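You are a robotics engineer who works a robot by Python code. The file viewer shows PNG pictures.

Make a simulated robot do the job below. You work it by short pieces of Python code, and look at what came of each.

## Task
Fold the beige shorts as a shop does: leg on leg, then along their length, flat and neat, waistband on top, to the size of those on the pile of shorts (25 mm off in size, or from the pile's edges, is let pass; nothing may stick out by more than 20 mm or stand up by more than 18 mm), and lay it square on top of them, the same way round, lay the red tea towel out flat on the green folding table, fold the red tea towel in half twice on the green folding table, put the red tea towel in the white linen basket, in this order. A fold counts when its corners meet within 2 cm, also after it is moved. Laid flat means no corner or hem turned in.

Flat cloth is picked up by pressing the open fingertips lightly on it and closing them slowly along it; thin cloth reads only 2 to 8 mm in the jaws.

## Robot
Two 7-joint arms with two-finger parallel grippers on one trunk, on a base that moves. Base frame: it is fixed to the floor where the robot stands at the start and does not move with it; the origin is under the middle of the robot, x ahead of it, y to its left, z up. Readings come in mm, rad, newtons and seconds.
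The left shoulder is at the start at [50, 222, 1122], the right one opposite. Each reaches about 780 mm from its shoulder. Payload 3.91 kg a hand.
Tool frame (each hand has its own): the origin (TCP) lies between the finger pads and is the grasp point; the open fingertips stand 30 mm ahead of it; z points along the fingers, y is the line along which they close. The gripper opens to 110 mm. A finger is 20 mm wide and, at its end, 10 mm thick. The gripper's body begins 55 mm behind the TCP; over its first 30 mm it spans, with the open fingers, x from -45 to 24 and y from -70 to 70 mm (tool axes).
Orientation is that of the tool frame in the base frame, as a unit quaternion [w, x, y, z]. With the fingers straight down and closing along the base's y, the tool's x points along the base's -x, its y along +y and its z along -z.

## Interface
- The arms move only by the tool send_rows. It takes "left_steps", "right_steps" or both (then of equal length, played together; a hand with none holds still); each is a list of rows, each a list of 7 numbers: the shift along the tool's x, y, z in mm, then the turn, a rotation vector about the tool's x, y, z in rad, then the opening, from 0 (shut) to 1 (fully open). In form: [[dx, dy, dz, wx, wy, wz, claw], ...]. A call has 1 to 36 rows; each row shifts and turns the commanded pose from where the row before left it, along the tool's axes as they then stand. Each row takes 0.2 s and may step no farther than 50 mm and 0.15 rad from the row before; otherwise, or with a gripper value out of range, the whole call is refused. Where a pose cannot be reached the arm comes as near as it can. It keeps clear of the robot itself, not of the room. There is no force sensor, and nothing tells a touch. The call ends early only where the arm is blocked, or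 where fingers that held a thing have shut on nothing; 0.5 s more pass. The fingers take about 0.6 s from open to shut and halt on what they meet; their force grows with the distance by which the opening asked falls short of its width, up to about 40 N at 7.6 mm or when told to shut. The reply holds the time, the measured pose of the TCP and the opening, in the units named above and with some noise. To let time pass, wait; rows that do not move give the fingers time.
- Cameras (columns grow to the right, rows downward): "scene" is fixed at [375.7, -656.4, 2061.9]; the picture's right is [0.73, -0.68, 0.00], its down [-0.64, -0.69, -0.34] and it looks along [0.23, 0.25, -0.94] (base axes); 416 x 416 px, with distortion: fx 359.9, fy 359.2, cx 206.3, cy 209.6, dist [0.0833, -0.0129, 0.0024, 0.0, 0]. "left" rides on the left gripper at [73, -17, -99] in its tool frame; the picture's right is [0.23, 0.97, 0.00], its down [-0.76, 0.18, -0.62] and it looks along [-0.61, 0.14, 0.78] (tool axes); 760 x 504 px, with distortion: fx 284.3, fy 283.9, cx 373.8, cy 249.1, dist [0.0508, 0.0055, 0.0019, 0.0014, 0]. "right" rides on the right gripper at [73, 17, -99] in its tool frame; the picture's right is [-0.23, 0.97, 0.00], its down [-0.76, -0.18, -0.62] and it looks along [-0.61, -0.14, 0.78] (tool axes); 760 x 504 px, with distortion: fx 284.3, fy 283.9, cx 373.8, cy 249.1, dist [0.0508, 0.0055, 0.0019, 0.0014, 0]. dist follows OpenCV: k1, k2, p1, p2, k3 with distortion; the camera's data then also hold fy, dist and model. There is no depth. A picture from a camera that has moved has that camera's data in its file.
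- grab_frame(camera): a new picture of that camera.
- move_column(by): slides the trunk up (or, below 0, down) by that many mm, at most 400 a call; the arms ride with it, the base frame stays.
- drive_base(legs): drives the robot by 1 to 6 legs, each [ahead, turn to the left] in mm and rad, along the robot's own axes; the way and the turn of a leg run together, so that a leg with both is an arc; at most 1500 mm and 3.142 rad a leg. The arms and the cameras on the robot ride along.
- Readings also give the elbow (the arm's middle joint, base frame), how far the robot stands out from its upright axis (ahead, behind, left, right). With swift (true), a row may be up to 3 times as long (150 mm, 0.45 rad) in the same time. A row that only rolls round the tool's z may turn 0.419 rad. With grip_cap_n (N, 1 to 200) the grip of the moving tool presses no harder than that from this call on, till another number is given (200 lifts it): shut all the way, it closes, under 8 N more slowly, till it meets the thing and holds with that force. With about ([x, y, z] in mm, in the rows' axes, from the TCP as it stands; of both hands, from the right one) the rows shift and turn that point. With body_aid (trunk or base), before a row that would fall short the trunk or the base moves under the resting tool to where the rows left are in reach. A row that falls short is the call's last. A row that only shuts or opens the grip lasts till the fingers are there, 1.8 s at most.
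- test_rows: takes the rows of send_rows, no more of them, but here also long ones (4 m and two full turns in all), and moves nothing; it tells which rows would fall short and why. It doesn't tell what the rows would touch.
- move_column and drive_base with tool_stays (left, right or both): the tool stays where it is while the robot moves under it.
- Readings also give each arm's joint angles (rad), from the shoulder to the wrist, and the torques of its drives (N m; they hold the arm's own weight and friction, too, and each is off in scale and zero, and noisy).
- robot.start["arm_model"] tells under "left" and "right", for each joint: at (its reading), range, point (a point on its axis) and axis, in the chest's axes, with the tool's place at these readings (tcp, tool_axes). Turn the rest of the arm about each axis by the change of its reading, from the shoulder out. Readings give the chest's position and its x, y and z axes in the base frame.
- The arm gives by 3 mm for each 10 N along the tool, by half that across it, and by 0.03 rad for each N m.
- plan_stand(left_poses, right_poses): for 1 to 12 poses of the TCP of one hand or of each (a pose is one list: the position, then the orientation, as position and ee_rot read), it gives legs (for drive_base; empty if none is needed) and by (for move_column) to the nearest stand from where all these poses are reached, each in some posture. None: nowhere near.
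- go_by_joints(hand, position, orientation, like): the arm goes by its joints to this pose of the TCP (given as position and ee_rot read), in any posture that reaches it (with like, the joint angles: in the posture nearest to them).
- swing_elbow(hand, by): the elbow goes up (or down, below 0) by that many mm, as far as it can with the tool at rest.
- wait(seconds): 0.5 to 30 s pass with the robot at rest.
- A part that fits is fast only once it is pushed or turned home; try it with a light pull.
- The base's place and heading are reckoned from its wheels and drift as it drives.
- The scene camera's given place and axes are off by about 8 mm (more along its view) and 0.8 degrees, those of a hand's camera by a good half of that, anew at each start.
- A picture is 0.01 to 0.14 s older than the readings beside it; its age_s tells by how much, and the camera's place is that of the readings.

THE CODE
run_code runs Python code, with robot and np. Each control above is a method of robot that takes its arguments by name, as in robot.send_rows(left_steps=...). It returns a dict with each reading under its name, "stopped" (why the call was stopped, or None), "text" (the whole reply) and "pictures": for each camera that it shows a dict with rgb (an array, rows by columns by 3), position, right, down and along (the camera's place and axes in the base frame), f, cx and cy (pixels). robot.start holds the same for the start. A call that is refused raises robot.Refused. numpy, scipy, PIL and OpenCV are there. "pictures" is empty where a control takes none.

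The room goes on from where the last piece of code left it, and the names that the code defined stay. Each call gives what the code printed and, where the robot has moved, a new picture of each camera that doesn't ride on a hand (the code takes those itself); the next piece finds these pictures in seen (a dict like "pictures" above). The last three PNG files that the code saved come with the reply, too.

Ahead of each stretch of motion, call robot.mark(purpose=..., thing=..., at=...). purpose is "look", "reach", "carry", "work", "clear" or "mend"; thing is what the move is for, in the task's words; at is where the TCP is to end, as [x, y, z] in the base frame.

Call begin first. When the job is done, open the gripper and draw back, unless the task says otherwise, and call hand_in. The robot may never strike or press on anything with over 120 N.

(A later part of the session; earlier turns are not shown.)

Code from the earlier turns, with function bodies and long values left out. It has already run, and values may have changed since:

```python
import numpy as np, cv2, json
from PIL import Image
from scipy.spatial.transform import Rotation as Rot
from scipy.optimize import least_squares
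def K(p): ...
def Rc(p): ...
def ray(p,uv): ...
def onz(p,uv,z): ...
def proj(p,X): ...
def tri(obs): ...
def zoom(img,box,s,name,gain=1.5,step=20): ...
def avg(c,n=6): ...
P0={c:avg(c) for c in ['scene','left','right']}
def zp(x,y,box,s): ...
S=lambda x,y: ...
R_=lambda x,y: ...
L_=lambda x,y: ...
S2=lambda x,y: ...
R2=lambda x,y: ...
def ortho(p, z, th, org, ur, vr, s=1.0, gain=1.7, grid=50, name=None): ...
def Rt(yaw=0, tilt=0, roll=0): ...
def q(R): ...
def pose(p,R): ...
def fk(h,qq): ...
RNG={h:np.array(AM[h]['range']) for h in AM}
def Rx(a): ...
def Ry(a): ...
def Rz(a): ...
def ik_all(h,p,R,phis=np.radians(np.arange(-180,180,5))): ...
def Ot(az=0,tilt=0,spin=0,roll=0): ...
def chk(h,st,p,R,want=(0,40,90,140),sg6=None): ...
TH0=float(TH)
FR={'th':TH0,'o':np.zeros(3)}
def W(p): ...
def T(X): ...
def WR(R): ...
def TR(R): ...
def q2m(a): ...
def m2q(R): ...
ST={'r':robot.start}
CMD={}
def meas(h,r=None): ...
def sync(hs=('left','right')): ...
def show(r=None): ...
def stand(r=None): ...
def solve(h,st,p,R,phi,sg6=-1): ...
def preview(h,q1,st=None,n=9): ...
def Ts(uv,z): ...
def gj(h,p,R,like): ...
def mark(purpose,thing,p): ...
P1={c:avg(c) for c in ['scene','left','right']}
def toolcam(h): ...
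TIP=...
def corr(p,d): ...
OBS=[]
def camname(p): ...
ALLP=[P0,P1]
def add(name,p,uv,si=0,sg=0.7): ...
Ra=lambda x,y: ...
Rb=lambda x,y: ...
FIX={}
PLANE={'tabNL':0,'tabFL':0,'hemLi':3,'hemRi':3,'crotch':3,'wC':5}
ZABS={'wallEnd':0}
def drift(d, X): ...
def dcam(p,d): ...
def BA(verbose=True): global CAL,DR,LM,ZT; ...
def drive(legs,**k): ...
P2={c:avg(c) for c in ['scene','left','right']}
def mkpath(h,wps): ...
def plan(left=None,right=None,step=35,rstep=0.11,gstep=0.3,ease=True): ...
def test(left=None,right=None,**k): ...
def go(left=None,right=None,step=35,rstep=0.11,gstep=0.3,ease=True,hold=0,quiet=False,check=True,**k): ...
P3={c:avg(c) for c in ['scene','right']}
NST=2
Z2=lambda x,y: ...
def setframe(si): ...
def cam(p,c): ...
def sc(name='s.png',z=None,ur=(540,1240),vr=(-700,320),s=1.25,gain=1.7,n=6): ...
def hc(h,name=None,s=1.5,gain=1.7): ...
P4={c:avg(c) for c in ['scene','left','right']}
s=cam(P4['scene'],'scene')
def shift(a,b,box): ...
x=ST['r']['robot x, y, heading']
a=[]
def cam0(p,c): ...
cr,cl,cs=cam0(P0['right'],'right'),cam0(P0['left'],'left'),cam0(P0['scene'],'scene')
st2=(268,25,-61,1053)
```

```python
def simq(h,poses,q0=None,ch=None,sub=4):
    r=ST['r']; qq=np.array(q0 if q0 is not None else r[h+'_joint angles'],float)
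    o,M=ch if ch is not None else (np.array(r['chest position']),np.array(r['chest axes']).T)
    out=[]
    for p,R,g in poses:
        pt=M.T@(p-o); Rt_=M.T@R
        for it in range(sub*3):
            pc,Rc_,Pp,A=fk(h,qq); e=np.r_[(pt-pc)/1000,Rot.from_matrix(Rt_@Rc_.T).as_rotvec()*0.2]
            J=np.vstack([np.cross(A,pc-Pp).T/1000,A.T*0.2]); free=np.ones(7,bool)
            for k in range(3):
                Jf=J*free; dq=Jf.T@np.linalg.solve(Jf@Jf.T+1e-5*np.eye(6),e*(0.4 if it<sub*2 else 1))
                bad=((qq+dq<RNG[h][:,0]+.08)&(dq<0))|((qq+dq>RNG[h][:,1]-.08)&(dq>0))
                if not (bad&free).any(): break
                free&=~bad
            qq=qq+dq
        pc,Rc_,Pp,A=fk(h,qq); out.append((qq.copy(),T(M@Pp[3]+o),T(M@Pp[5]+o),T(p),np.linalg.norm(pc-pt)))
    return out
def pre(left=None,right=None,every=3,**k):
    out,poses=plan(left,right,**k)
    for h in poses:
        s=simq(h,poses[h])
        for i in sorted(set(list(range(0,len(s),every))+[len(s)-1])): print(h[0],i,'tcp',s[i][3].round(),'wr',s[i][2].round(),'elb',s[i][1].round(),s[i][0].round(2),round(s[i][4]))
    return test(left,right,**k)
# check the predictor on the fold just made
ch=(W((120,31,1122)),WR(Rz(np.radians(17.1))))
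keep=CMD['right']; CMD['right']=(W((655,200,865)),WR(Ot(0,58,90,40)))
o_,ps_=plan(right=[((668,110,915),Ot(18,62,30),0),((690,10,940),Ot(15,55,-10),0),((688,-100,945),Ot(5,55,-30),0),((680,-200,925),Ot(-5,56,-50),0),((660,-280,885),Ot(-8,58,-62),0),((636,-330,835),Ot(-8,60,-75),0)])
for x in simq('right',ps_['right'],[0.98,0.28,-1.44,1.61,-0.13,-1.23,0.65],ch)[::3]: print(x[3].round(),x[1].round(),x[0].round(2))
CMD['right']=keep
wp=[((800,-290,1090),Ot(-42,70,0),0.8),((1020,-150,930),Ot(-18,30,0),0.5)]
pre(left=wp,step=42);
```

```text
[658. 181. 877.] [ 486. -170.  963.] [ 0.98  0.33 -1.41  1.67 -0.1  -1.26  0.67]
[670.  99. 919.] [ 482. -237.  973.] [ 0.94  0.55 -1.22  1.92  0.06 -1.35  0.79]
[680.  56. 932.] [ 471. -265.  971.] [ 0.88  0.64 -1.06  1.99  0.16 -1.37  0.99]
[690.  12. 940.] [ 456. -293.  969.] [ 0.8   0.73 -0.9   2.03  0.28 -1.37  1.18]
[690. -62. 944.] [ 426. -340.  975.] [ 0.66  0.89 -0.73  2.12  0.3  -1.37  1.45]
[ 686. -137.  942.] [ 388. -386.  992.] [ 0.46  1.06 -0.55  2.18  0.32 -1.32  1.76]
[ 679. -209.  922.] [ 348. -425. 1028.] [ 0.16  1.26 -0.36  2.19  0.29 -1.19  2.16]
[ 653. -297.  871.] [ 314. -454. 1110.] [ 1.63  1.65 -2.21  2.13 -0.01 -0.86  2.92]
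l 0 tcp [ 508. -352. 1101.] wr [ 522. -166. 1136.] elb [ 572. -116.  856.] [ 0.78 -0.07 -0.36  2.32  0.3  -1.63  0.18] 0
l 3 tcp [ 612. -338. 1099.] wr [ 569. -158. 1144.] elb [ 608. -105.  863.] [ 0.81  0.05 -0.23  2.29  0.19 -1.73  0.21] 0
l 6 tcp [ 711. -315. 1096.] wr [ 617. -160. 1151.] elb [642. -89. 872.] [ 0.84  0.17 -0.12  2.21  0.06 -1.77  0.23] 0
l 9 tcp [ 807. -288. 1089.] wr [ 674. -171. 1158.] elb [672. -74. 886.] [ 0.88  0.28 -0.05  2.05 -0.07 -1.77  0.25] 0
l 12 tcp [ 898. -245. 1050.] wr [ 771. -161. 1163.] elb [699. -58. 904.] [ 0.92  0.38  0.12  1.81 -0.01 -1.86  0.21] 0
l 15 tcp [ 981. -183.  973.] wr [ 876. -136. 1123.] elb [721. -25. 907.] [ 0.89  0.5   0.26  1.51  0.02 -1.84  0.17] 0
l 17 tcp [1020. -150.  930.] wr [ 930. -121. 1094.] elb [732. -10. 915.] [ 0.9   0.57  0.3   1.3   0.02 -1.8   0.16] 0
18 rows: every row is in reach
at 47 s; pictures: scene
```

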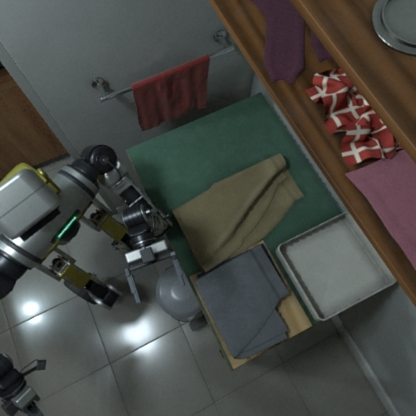

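```python
print('shelf corner',tri([(cam0(P1['left'],'left'),(125.5,150.5)),(cam0(P4['left'],'left'),(308,212.5))]))
mark('reach','beige shorts',wp[-1][0])
go(left=wp,step=42)
P5={c:avg(c) for c in ['scene','left']}; ALLP.append(P5)
zoom(P5['left'],(0,0,760,504),2,'l.png',1.5,40)
ortho(cam(P5['left'],'left'),785,0,(0,0),(900,1260),(-450,100),2.2,1.5,50,'o.png');
```

```text
shelf corner (array([ 888.32 , -643.697, 1399.699]), [0.3, 0.3])
18 rows
t 51.1 base [271.  28.] -61.3 chest z 1053.6
left [1020.1 -149.1  928.6] err [ 0.1  0.9 -1.4] 0.1 w 54.0 elb [733.  -8. 914.] q [ 0.9   0.57  0.3   1.3   0.02 -1.79  0.16]
right [   5.6 -476.1  829.4] err [-0.1 -0.1 -0.6] 0.0 w 31.9 elb [-157.  -78.  906.] q [-0.9   0.7   0.76  2.39  0.43 -0.93  1.67]
at 51 s; pictures: scene, l.png, o.png
```

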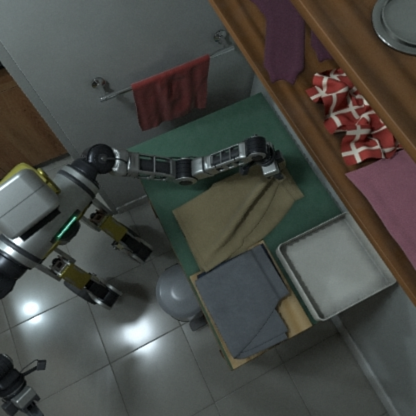

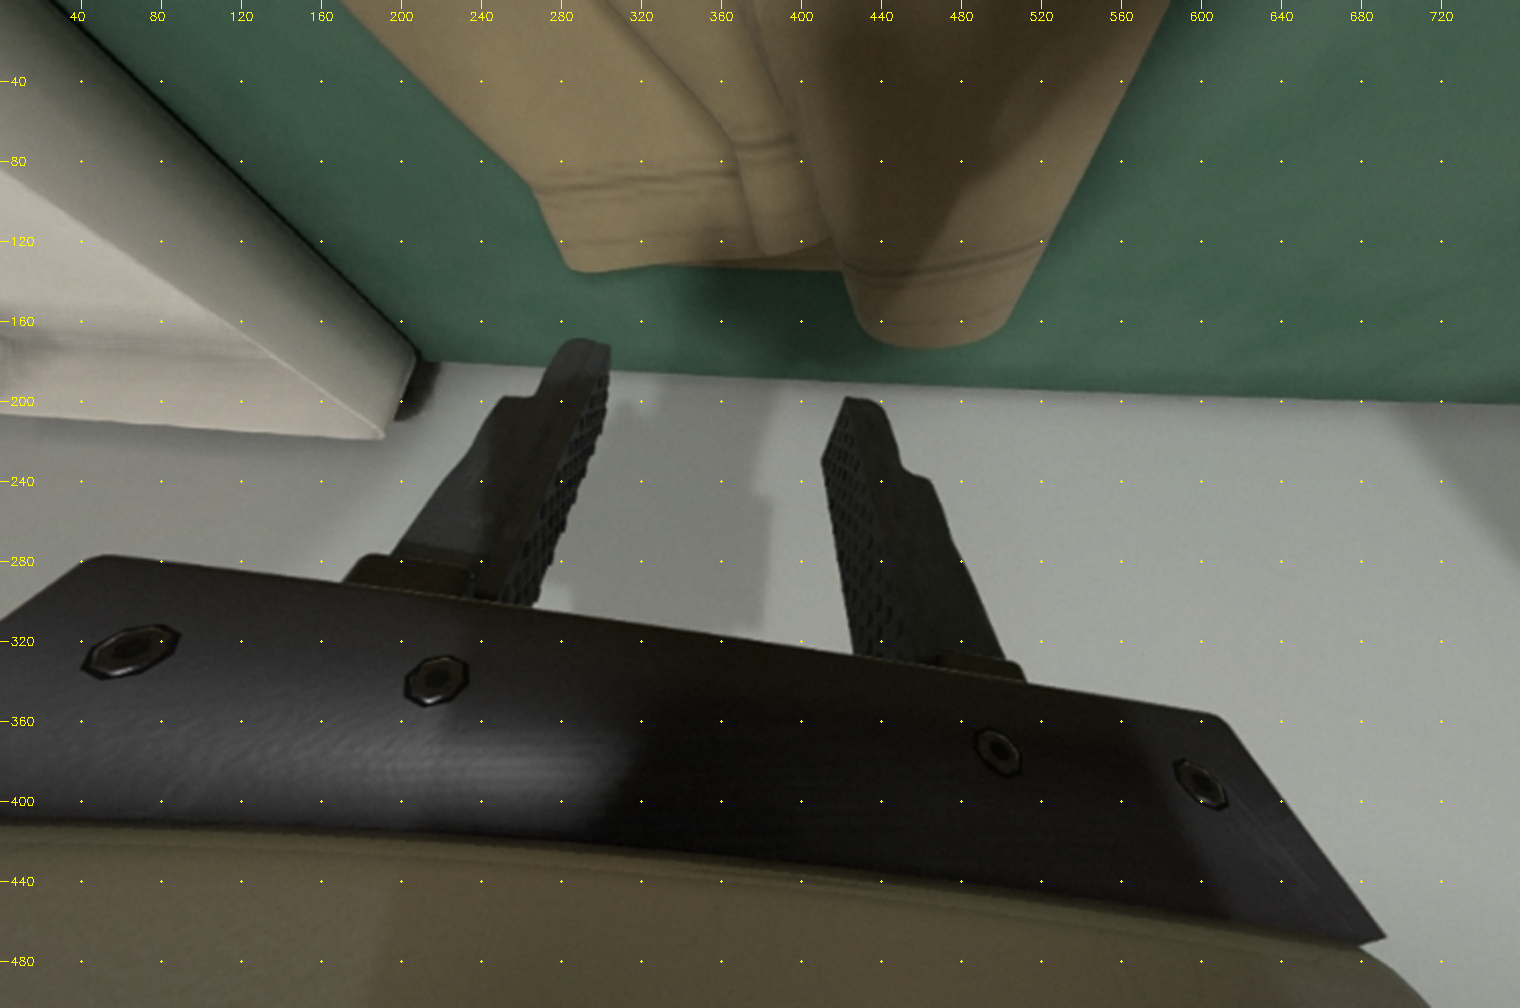

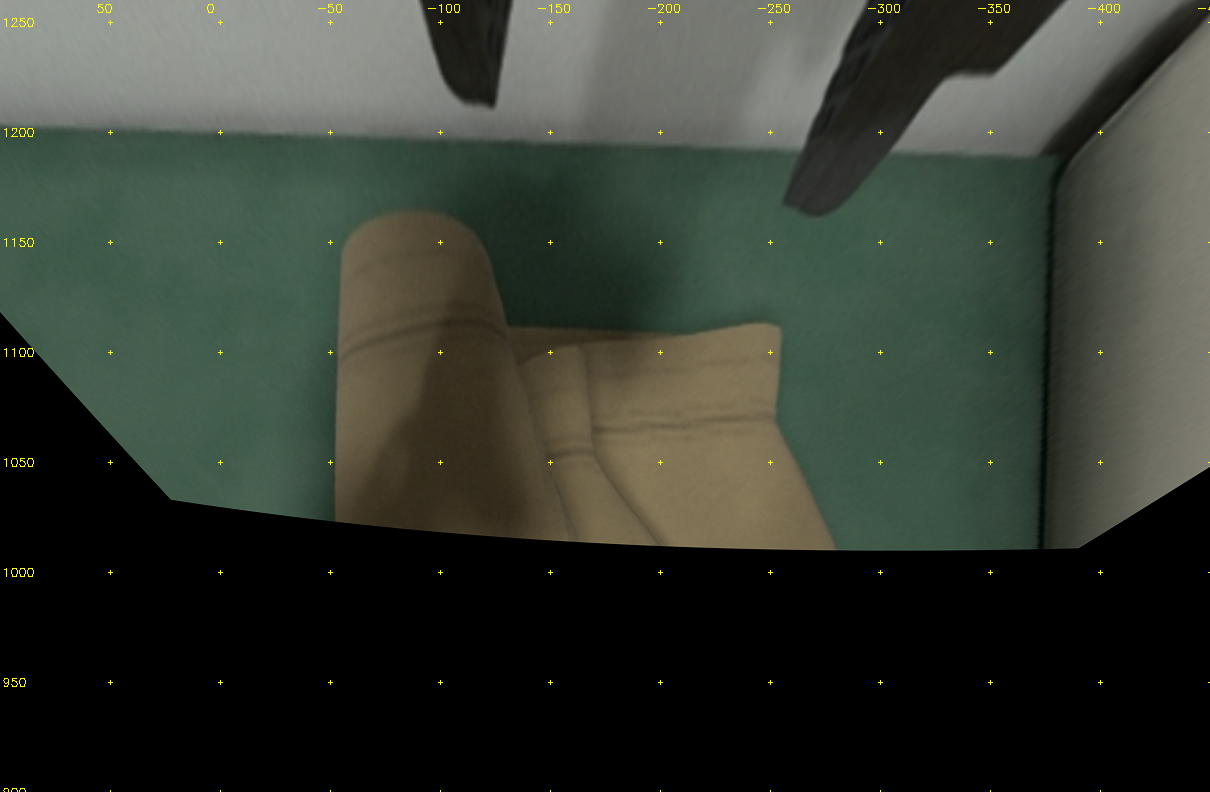

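```python
zoom(P5['scene'],(240,130,320,215),12,'s.png',1.9,10)
P4s=P4['scene']; zoom(P4s,(140,140,320,230),7,'s2.png',1.7,10)
zoom(P5['left'],(180,40,560,230),4,'l.png',1.8,20)
```

```text
at 51 s; pictures: s.png, s2.png, l.png
```

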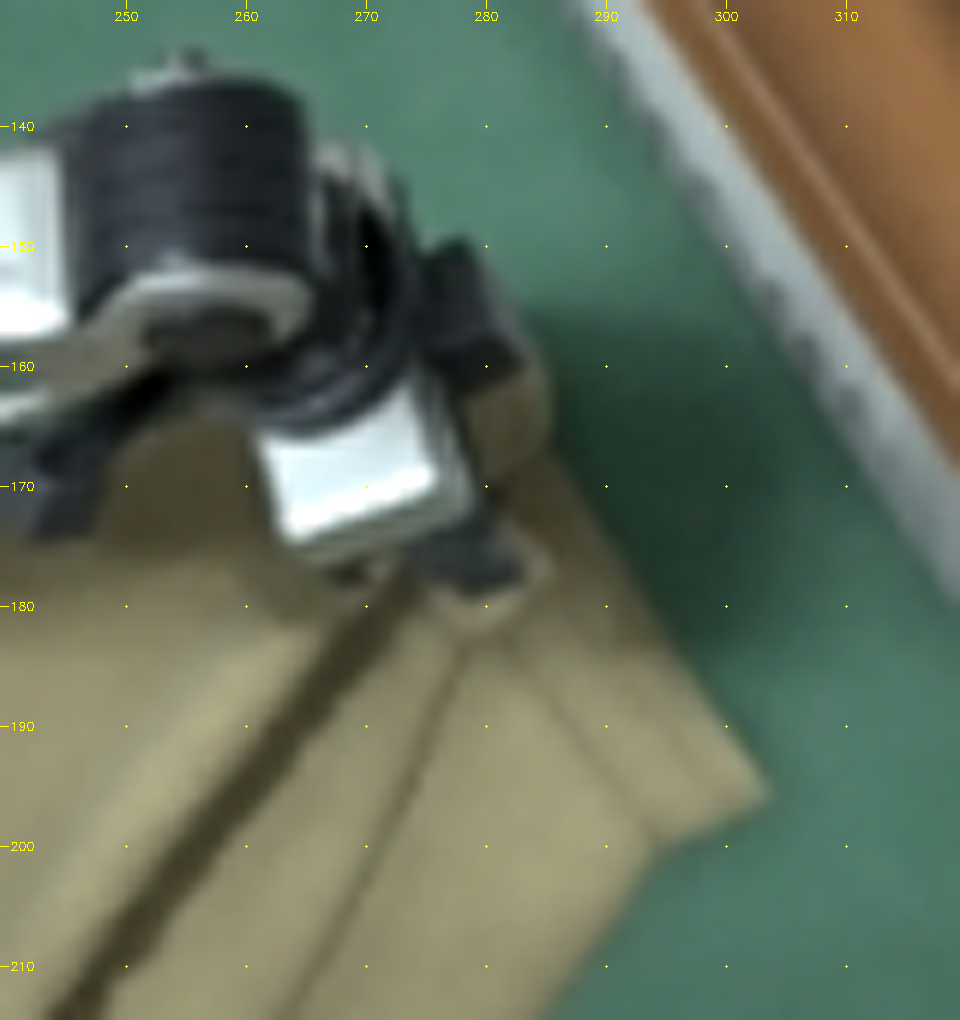

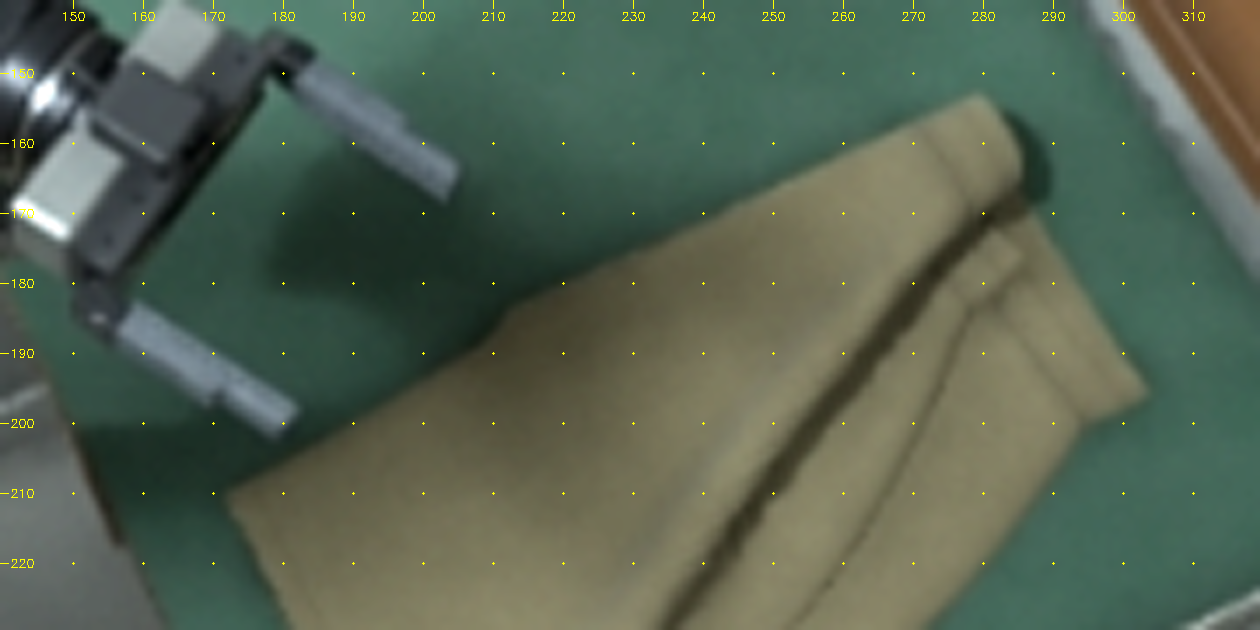

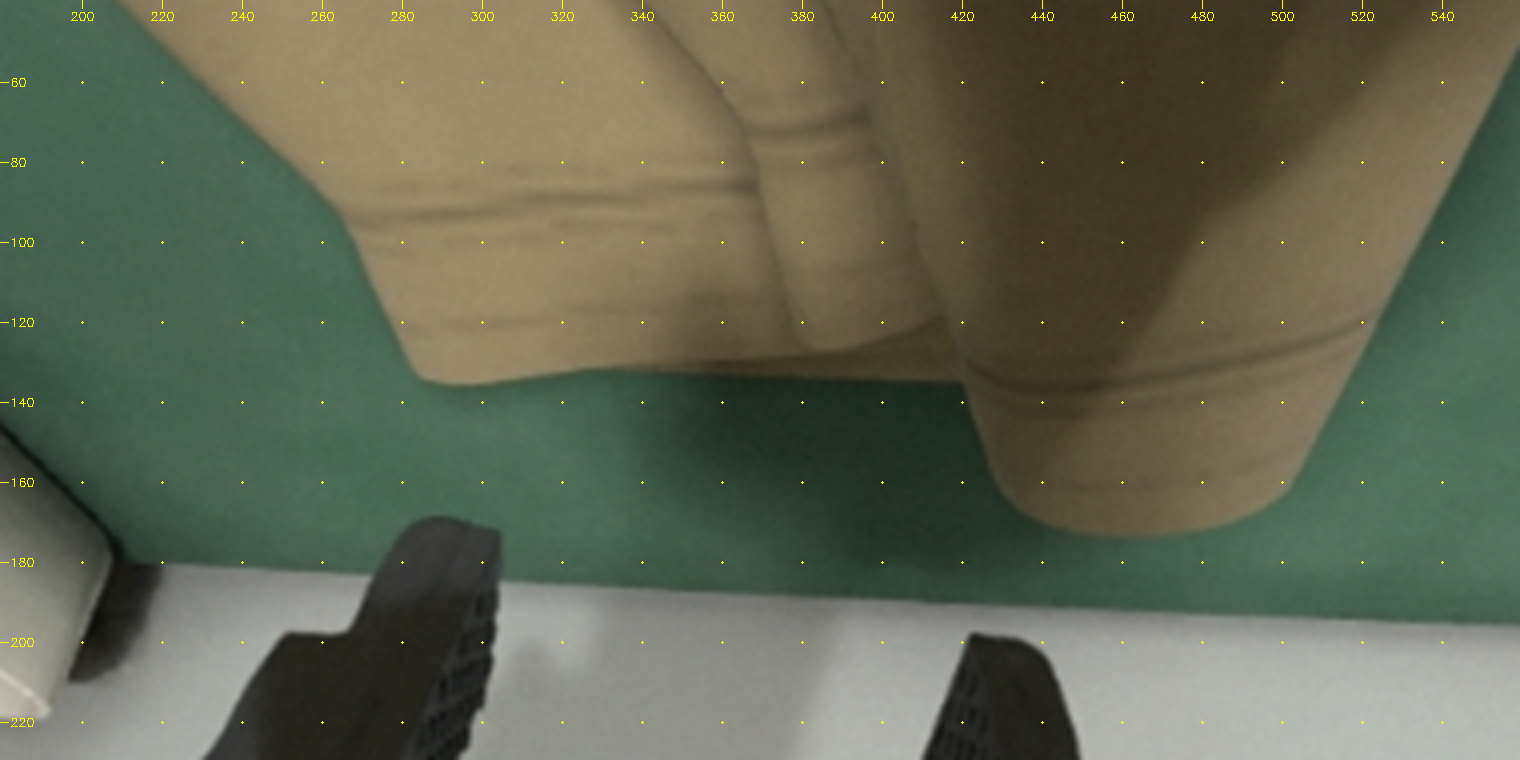

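```python
TOOLOBS=[]; LINEOBS=[]
def BA(verbose=True,showlm=None):
    global CAL,LM,ZT,DR,EDGE
    names=sorted({o[0] for o in OBS}-set(FIX))
    x0=np.concatenate([CAL['scene'],CAL['left'],CAL['right'],[ZT,9.5]]+[DR[i] if i<len(DR) else DR[-1] for i in range(1,NST)]+[LM[n] if n in LM else tri([(o[2],o[3]) for o in OBS if o[0]==n])[0] for n in names]+[[586,0,1208,0]])
    def un(x):
        C={c:x[6*i:6*i+6] for i,c in enumerate(['scene','left','right'])}
        D=[np.zeros(3)]+[x[20+3*i:23+3*i] for i in range(NST-1)]; k=17+3*NST
        L={n:x[k+3*i:k+3+3*i] for i,n in enumerate(names)}; L.update(FIX); return C,D,L
    def f(x,det=False):
        C,D,L=un(x); r=[]; dd=[]; cache={}
        def G(c,p,si):
            if id(p) not in cache:
                pc=corr(p,C[c]); cache[id(p)]=pc if c=='scene' else dcam(pc,D[si])
            return cache[id(p)]
        for n,c,p,uv,si,sg in OBS:
            e=proj(G(c,p,si),L[n])[0]-uv; r+=list(e/sg); dd.append((n,c,si,e.round(1)))
        for p,uv,X,si in TOOLOBS:
            e=proj(G('scene',p,0),drift(D[si],X))[0]-uv; r+=list(e/0.7); dd.append(('tool','scene',si,e.round(1)))
        for which,c,p,uv,si,sg in LINEOBS:
            X=Rz(-TH0)@onz(G(c,p,si),uv,x[18]); a=x[-4] if which=='near' else x[-2]
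            e=X[0]-a-x[-3]*X[1]; r.append(e/sg); dd.append((which,c,si,np.array([e.round(1)])))
        r+=[(x[-4]-586)/30,(x[-2]-1208)/30,x[-3]/.1,x[-1]]
        for h in TIP:
            pc=corr(toolcam(h),C[h])
            for (sx,sy),uv in TIP[h]: e=proj(pc,[sx*x[19],sy*55,30])[0]-uv; r+=list(e/1.0); dd.append(('tip',h,0,e.round(1)))
        r+=list(C['scene']/[6,6,12,.01,.01,.01])
        for h in TIP: r+=list(C[h]/[3.5,3.5,8,.006,.006,.006])
        for i in range(1,NST): r+=list((D[i]-D[i-1])/[10,10,.02])
        for n,dz in PLANE.items(): r.append((L[n][2]-x[18]-dz)/1.2)
        for n,z in ZABS.items(): r.append((L[n][2]-z)/3)
        r.append((x[19]-9.5)/1)
        return dd if det else np.array(r)
    s=least_squares(f,x0,x_scale='jac',loss='soft_l1',f_scale=1.5,max_nfev=12); CAL,DR,LM=un(s.x); ZT=s.x[18]; EDGE=s.x[-4:]
    if verbose:
        print(CAL,DR,'ZT',ZT,'cost',s.cost,EDGE)
        print([d for d in f(s.x,True) if abs(d[3]).max()>1.7])
        for n in (showlm or names): print(n,(Rz(-TH0)@LM[n]).round(1))
def line(which,p,uv,si,sg): LINEOBS.append((which,camname(p),p,np.array(uv,float),si,sg))
NST=4
r4p,r4R=np.array([615.7,-316.3,1170.2]),q2m([0.511,0.467,0.608,-0.39])
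TOOLOBS.append((P4['scene'],np.array([204.3,165.6]),r4p+r4R@[0,60,30],2)); TOOLOBS.append((P4['scene'],np.array([180.9,200.0]),r4p+r4R@[0,-60,30],2))
add('boardNR',P4['right'],zp(650,76,(0,0),1.5),2,1.5)
Lz=lambda x,y:zp(x,y,(180,40),4)
for n,l,s_ in [('wR',Lz(418,378),(303.8,195.8)),('wRb',Lz(345,218),(294.3,200.3)),('wT',Lz(803,349),(286,177.3)),('wTb',Lz(748,128),(278.5,183.3)),('wX',Lz(760,186),(282.3,182.7))]:
    add(n,P5['left'],l,3,1.0); add(n,P4['scene'],s_,0,0.7)
PLANE['wRb']=4; PLANE['wX']=5
for uv in [Lz(135,563),Lz(800,596),Lz(1510,627),Z2(1510,405)]: line('far',P5['left'],uv,3,1.5)
for uv in [zp(603,50,(110,80),4),zp(920,520,(110,80),4),zp(770,298,(110,80),4)]: line('far',P0['scene'],uv,0,2.5)
for uv in [Z2(952,389),Z2(979,0)]: line('near',P3['right'],uv,1,0.7)
for uv in [zp(1394,167,(110,110),3),zp(60,86,(110,110),3),zp(700,129,(110,110),3)]: line('near',P0['right'],uv,0,2)
for uv in [zp(63,284,(110,80),4),zp(486,1158,(110,80),4)]: line('near',P0['scene'],uv,0,2.5)
import time; t0=time.time(); BA(showlm=['wR','wRb','wT','wTb','wX','tabNL','tabFL','boardNL','boardNR']); print(time.time()-t0); setframe(3); show()
```

```text
{'scene': array([-2.616,  6.811, -0.818, -0.001, -0.008, -0.008]), 'left': array([ 6.404, -1.759, 10.588,  0.013,  0.002,  0.003]), 'right': array([ 1.09 ,  1.625, -8.885, -0.002,  0.001, -0.002])} [array([0., 0., 0.]), array([-0.161,  0.486,  0.   ]), array([0.203, 0.503, 0.   ]), array([-0.717, -0.61 , -0.   ])] ZT 778.3675809081371 cost 126.23367559477703 [ 583.892    0.016 1207.764    0.   ]
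[('towTopN', 'left', 0, array([-2.5,  1.1])), ('towTopN', 'left', 0, array([2.1, 1.7])), ('railN', 'left', 0, array([-0. ,  2.9])), ('railF', 'left', 0, array([ 2.4, -2.1])), ('wR', 'scene', 0, array([-3.7,  0. ])), ('wRb', 'scene', 0, array([-3.8, -1.3])), ('wT', 'scene', 0, array([-3.5,  1. ])), ('wTb', 'scene', 0, array([-4. ,  0.2])), ('wX', 'scene', 0, array([-2.8,  1.1])), ('far', 'left', 3, array([-2.6])), ('far', 'left', 3, array([1.9])), ('far', 'left', 3, array([3.6])), ('far', 'scene', 0, array([-3.9])), ('near', 'right', 0, array([-2.3])), ('near', 'scene', 0, array([-2.5])), ('near', 'scene', 0, array([2.4]))]
wR [1090.1 -243.4  805.2]
wRb [1050.7 -238.7  807.5]
wT [1060.8 -158.   826.5]
wTb [1023.8 -162.2  825.3]
wX [1047.7 -166.2  805.6]
tabNL [588.1 255.6 778.1]
tabFL [1208.6  247.7  777.9]
boardNL [ 588.1 -318.4  780.3]
boardNR [ 581.1 -646.5  784.8]
4.606541872024536
t 51.1 base [271.  26.] -61.3 chest z 1053.6
left [1019.8 -151.2  928.6] err [ 0.1  0.9 -1.4] 0.1 w 54.0 elb [732. -10. 914.] q [ 0.9   0.57  0.3   1.3   0.02 -1.79  0.16]
right [   4.9 -477.3  829.4] err [-0.1 -0.1 -0.6] 0.0 w 31.9 elb [-157.  -79.  906.] q [-0.9   0.7   0.76  2.39  0.43 -0.93  1.67]
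at 51 s; pictures: none, as the robot has not moved
```

```python
import inspect
for n in ['wR','wRb','wT','wTb','wX']:
    o=[o for o in OBS if o[0]==n and o[1]=='scene'][0]; LM[n]=onz(corr(o[2],CAL['scene']),o[3],785)
_ls=least_squares
def least_squares(f,x0,**k):
    if k.get('max_nfev')==12:
        x0=_ls(f,x0,x_scale='jac',max_nfev=6).x; k['max_nfev']=20
    return _ls(f,x0,**k)
BA(showlm=['wR','wRb','wT','wTb','wX','tabNL','tabFL','boardNL','boardNR']); setframe(3); show()
```

```text
{'scene': array([-3.599,  7.353, -1.792, -0.001, -0.01 , -0.008]), 'left': array([ 6.517, -1.656, 10.633,  0.012,  0.003,  0.002]), 'right': array([ 1.216,  1.619, -9.112, -0.002,  0.002, -0.001])} [array([0., 0., 0.]), array([-0.51 ,  0.491,  0.   ]), array([-1.174, -2.245,  0.004]), array([-3.416, -4.884,  0.014])] ZT 778.4771958315298 cost 32.79449461434961 [ 583.702    0.014 1207.548    0.   ]
[('towTopN', 'left', 0, array([-2.3,  1.2])), ('towTopN', 'left', 0, array([2.1, 1.4])), ('railN', 'left', 0, array([-0.2,  2.4])), ('railF', 'left', 0, array([ 2.3, -2.1])), ('far', 'scene', 0, array([-1.8])), ('near', 'right', 0, array([-2.7]))]
wR [1112.8 -245.4  785.2]
wRb [1073.6 -244.5  782.7]
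wT [1087.7 -152.2  800.1]
wTb [1051.  -159.6  789.7]
wX [1066.8 -160.3  783.2]
tabNL [587.4 254.8 778.5]
tabFL [1209.   247.3  778.2]
boardNL [ 587.3 -318.2  781.5]
boardNR [ 580.2 -644.8  787.4]
t 51.1 base [269.  26.] -60.5 chest z 1053.6
left [1020.5 -140.9  928.6] err [ 0.1  0.9 -1.4] 0.1 w 54.0 elb [731.  -4. 914.] q [ 0.9   0.57  0.3   1.3   0.02 -1.79  0.16]
right [  10.6 -482.1  829.4] err [-0.1 -0.1 -0.6] 0.0 w 31.9 elb [-157.  -86.  906.] q [-0.9   0.7   0.76  2.39  0.43 -0.93  1.67]
at 51 s; pictures: none, as the robot has not moved
```

```python
def tcp_for(tip,R):
    """TCP so that the lowest edge of the fingertips (mid) is at tip"""
    sx=-np.sign(R[2,0]) if abs(R[2,0])>0.02 else 0
    return np.array(tip,float)-R@np.array([9.5*sx,0,30.])
Rs=Ot(-15,30,0)
mark('work','beige shorts',tcp_for((1042,-156,789),Rs))
go(left=[(tcp_for((1040,-163,815),Rs),Rs,0.0),(tcp_for((1042,-158,797),Rs),Rs,0.0)],step=25)
p=avg('left',2); zoom(p,(160,40,600,320),3,'l0.png',1.8,20)
go(left=[(tcp_for((1042,-157,789),Rs),Rs,0.0)],step=5)
print(ST['r']['left_joint torques'])
p=avg('left',2); zoom(p,(160,40,600,320),3,'l.png',1.8,20)
```

```text
6 rows
t 52.8 base [269.  26.] -60.5 chest z 1053.6
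left [1035.  -156.5  826.8] err [-0.5 -0.2 -0.9] 0.2 w 0.0 elb [711.   0. 882.] q [ 0.76  0.51  0.32  1.15 -0.   -1.52  0.24]
right [  10.6 -482.1  829.5] err [-0.1 -0.1 -0.5] 0.0 w 31.9 elb [-157.  -86.  906.] q [-0.9   0.7   0.76  2.39  0.43 -0.93  1.67]
3 rows
t 53.7 base [269.  26.] -60.5 chest z 1053.6
left [1034.8 -155.   818.7] err [-0.6  0.3 -1. ] 0.2 w 0.0 elb [709.   2. 878.] q [ 0.75  0.51  0.33  1.14  0.   -1.51  0.24]
right [  10.6 -482.1  829.5] err [-0.1 -0.1 -0.5] 0.0 w 31.9 elb [-157.  -86.  906.] q [-0.9   0.7   0.76  2.39  0.43 -0.93  1.67]
[12.54, 7.27, 0.78, 6.89, -0.25, 0.73, -0.21]
at 54 s; pictures: scene, l0.png, l.png
```

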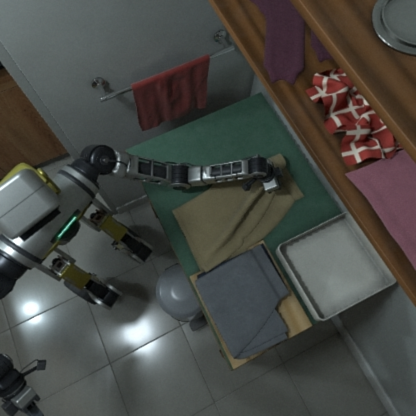

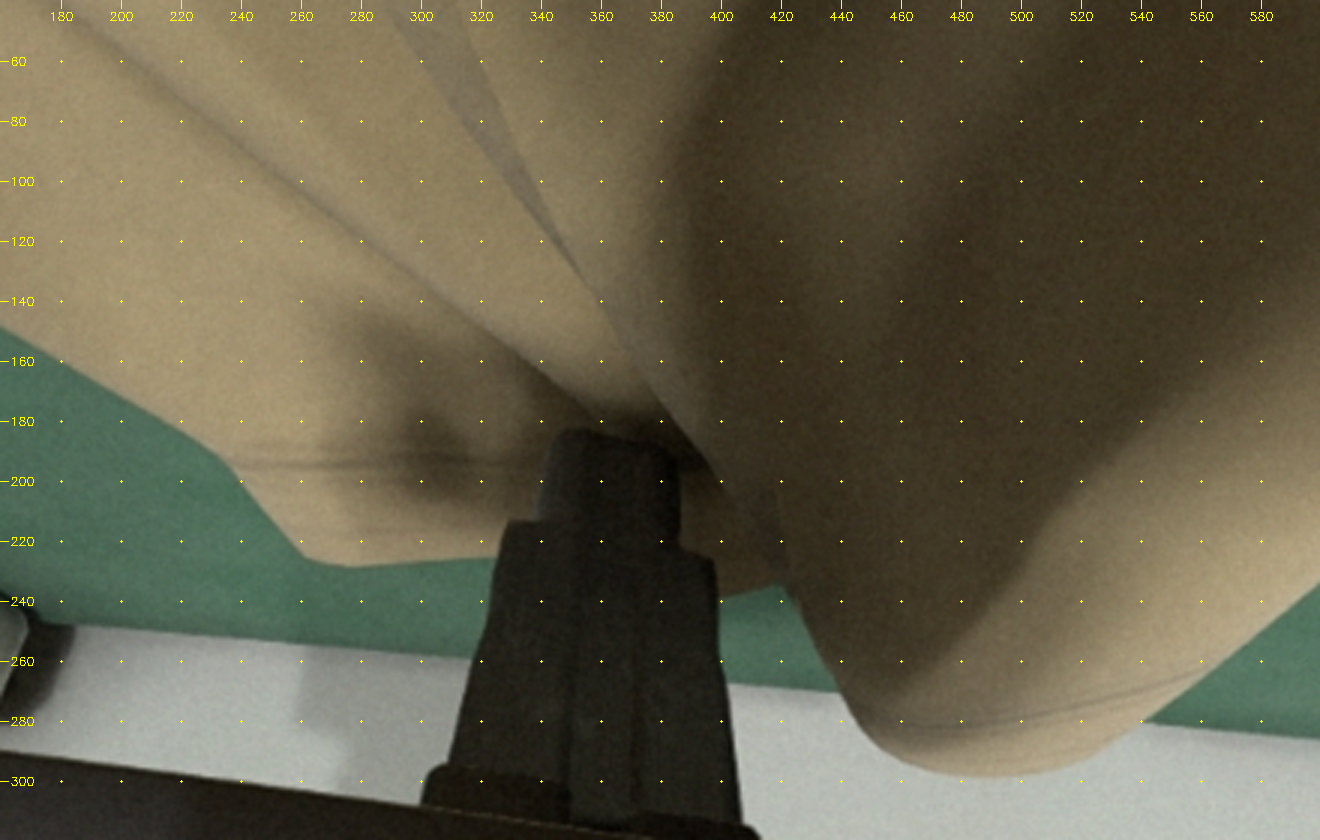

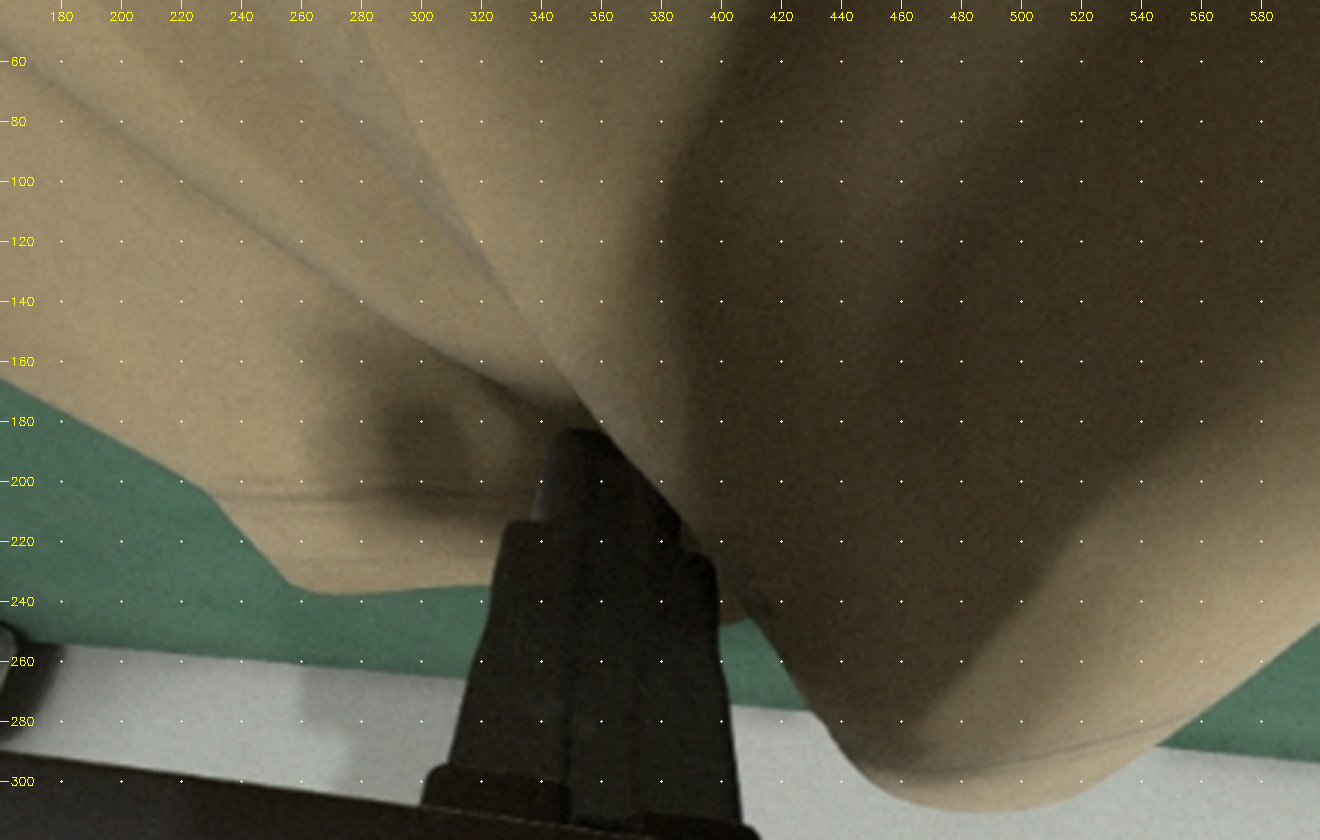

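```python
mark('work','beige shorts',tcp_for((1060,-235,787),Rs))
go(left=[(tcp_for((1042,-157,787),Rs),Rs,0.0),(tcp_for((1048,-185,787),Rs),Rs,0.0)],step=8)
print(ST['r']['left_joint torques'])
p=avg('left',2); zoom(p,(160,40,600,320),3,'l.png',1.8,20); sc(ur=(780,1240),vr=(-420,100),s=2);
```

```text
5 rows
t 55.1 base [269.  26.] -60.5 chest z 1053.6
left [1041.1 -183.6  816.7] err [-0.4 -0.3 -1. ] 0.2 w 0.0 elb [713. -18. 895.] q [ 0.84  0.49  0.27  1.   -0.04 -1.44  0.27]
right [  10.6 -482.1  829.5] err [-0.1 -0.1 -0.5] 0.0 w 31.9 elb [-157.  -86.  906.] q [-0.9   0.7   0.76  2.39  0.43 -0.93  1.67]
[13.54, 5.99, 0.63, 7.98, -0.31, 0.68, -0.17]
at 55 s; pictures: scene, l.png, s.png
```

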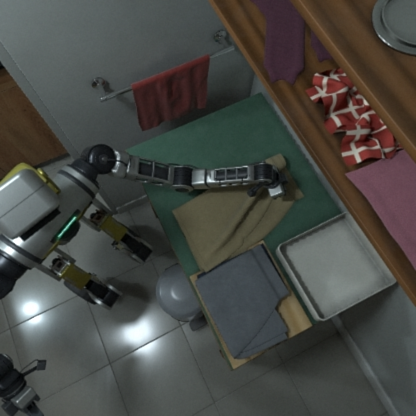

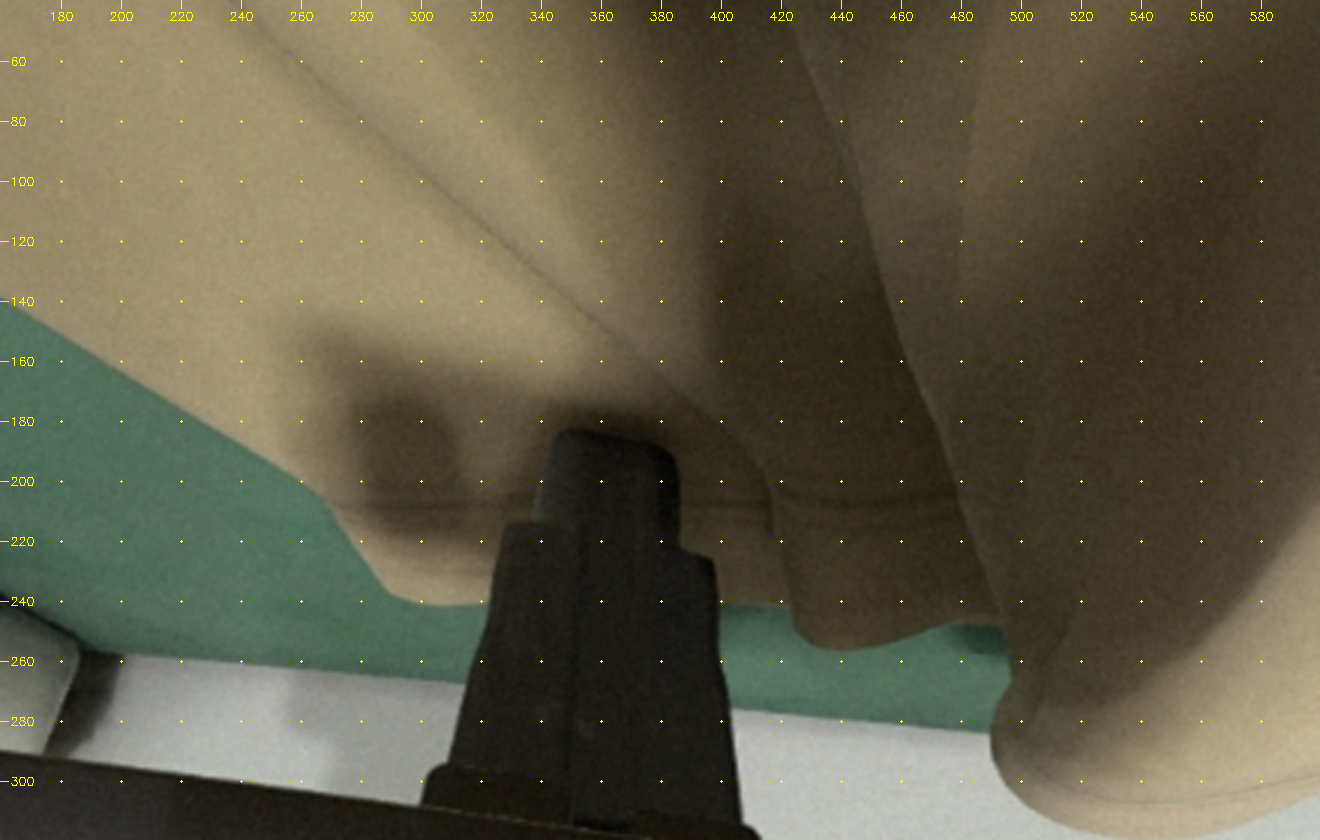

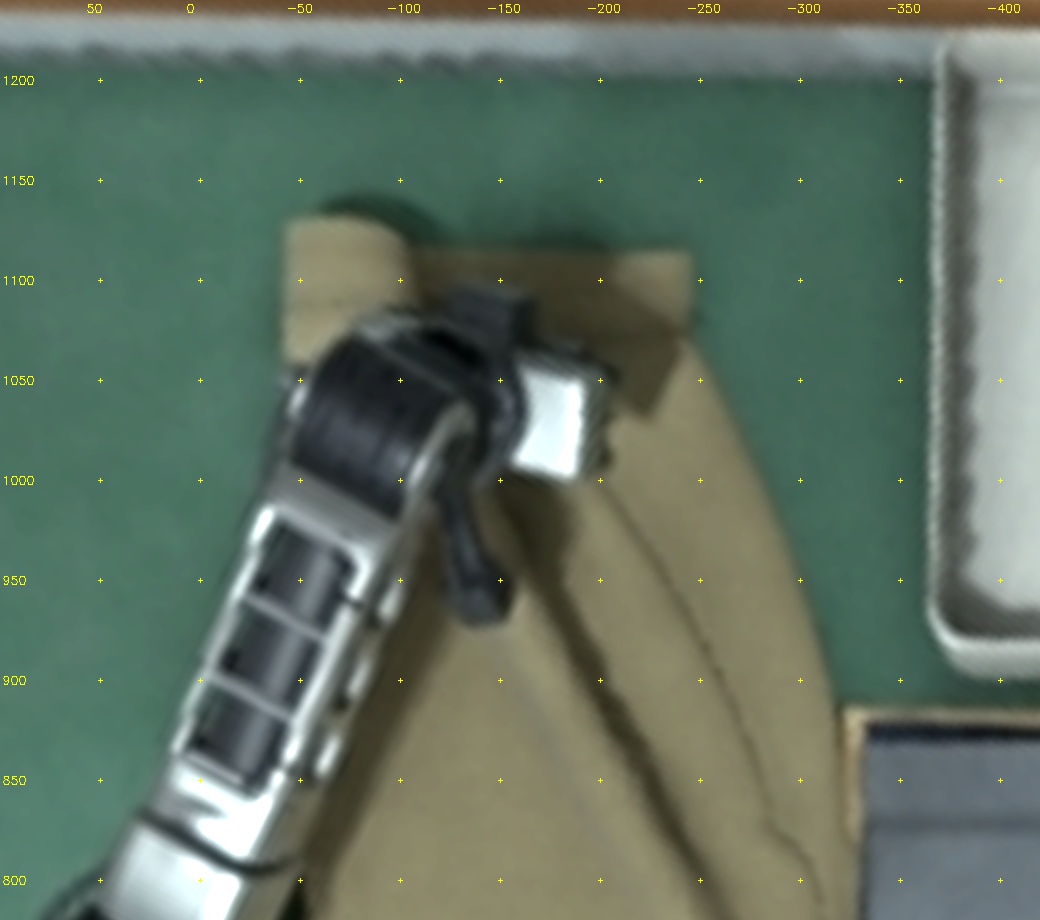

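```python
c=cam(p,'left')
print([onz(c,zp(x,y,(160,40),3),787).round() for x,y in [(770,470),(560,280),(400,140),(260,30)]],[onz(c,zp(x,y,(160,40),3),805).round() for x,y in [(950,460),(880,250),(800,30)]])
mark('mend','beige shorts',tcp_for((1035,-238,784),Rs))
go(left=[(tcp_for((1035,-178,800),Rs),Rs,0.0),(tcp_for((1015,-165,798),Rs),Rs,0.0),(tcp_for((1013,-163,784),Rs),Rs,0.0)],step=10)
print(ST['r']['left_joint torques'])
p=avg('left',2); zoom(p,(160,40,600,320),3,'l0.png',1.8,20)
go(left=[(tcp_for((1019,-185,784),Rs),Rs,0.0)],step=8)
print(ST['r']['left_joint torques'])
p=avg('left',2); zoom(p,(160,40,600,320),3,'l.png',1.8,20); sc(ur=(780,1240),vr=(-420,100),s=2);
```

```text
[array([1049., -162.,  787.]), array([1012., -189.,  787.]), array([ 995., -202.,  787.]), array([ 986., -211.,  787.])] [array([1017., -145.,  805.]), array([ 989., -157.,  805.]), array([ 973., -165.,  805.])]
7 rows
t 56.8 base [269.  26.] -60.5 chest z 1053.7
left [1006.1 -160.8  815.2] err [-0.3  0.4  0.5] 0.1 w 0.0 elb [694.   5. 858.] q [ 0.67  0.46  0.33  1.29 -0.01 -1.57  0.27]
right [  10.5 -482.1  829.5] err [-0.2 -0.2 -0.5] 0.0 w 31.9 elb [-157.  -86.  906.] q [-0.9   0.7   0.76  2.39  0.43 -0.93  1.67]
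[10.49, 6.24, 1.18, 6.34, -0.31, 0.24, -0.19]
4 rows
t 58.0 base [269.  26.] -60.5 chest z 1053.6
left [1011.9 -182.4  815.2] err [-0.6  0.9  0.5] 0.2 w 0.0 elb [698. -11. 871.] q [ 0.74  0.45  0.29  1.19 -0.04 -1.53  0.3 ]
right [  10.4 -482.   829.4] err [-0.3 -0.1 -0.6] 0.0 w 31.9 elb [-157.  -86.  906.] q [-0.9   0.7   0.76  2.39  0.43 -0.93  1.67]
[11.9, 4.43, -0.1, 6.0, 0.04, 0.66, -0.19]
at 58 s; pictures: scene, l0.png, l.png, s.png
```

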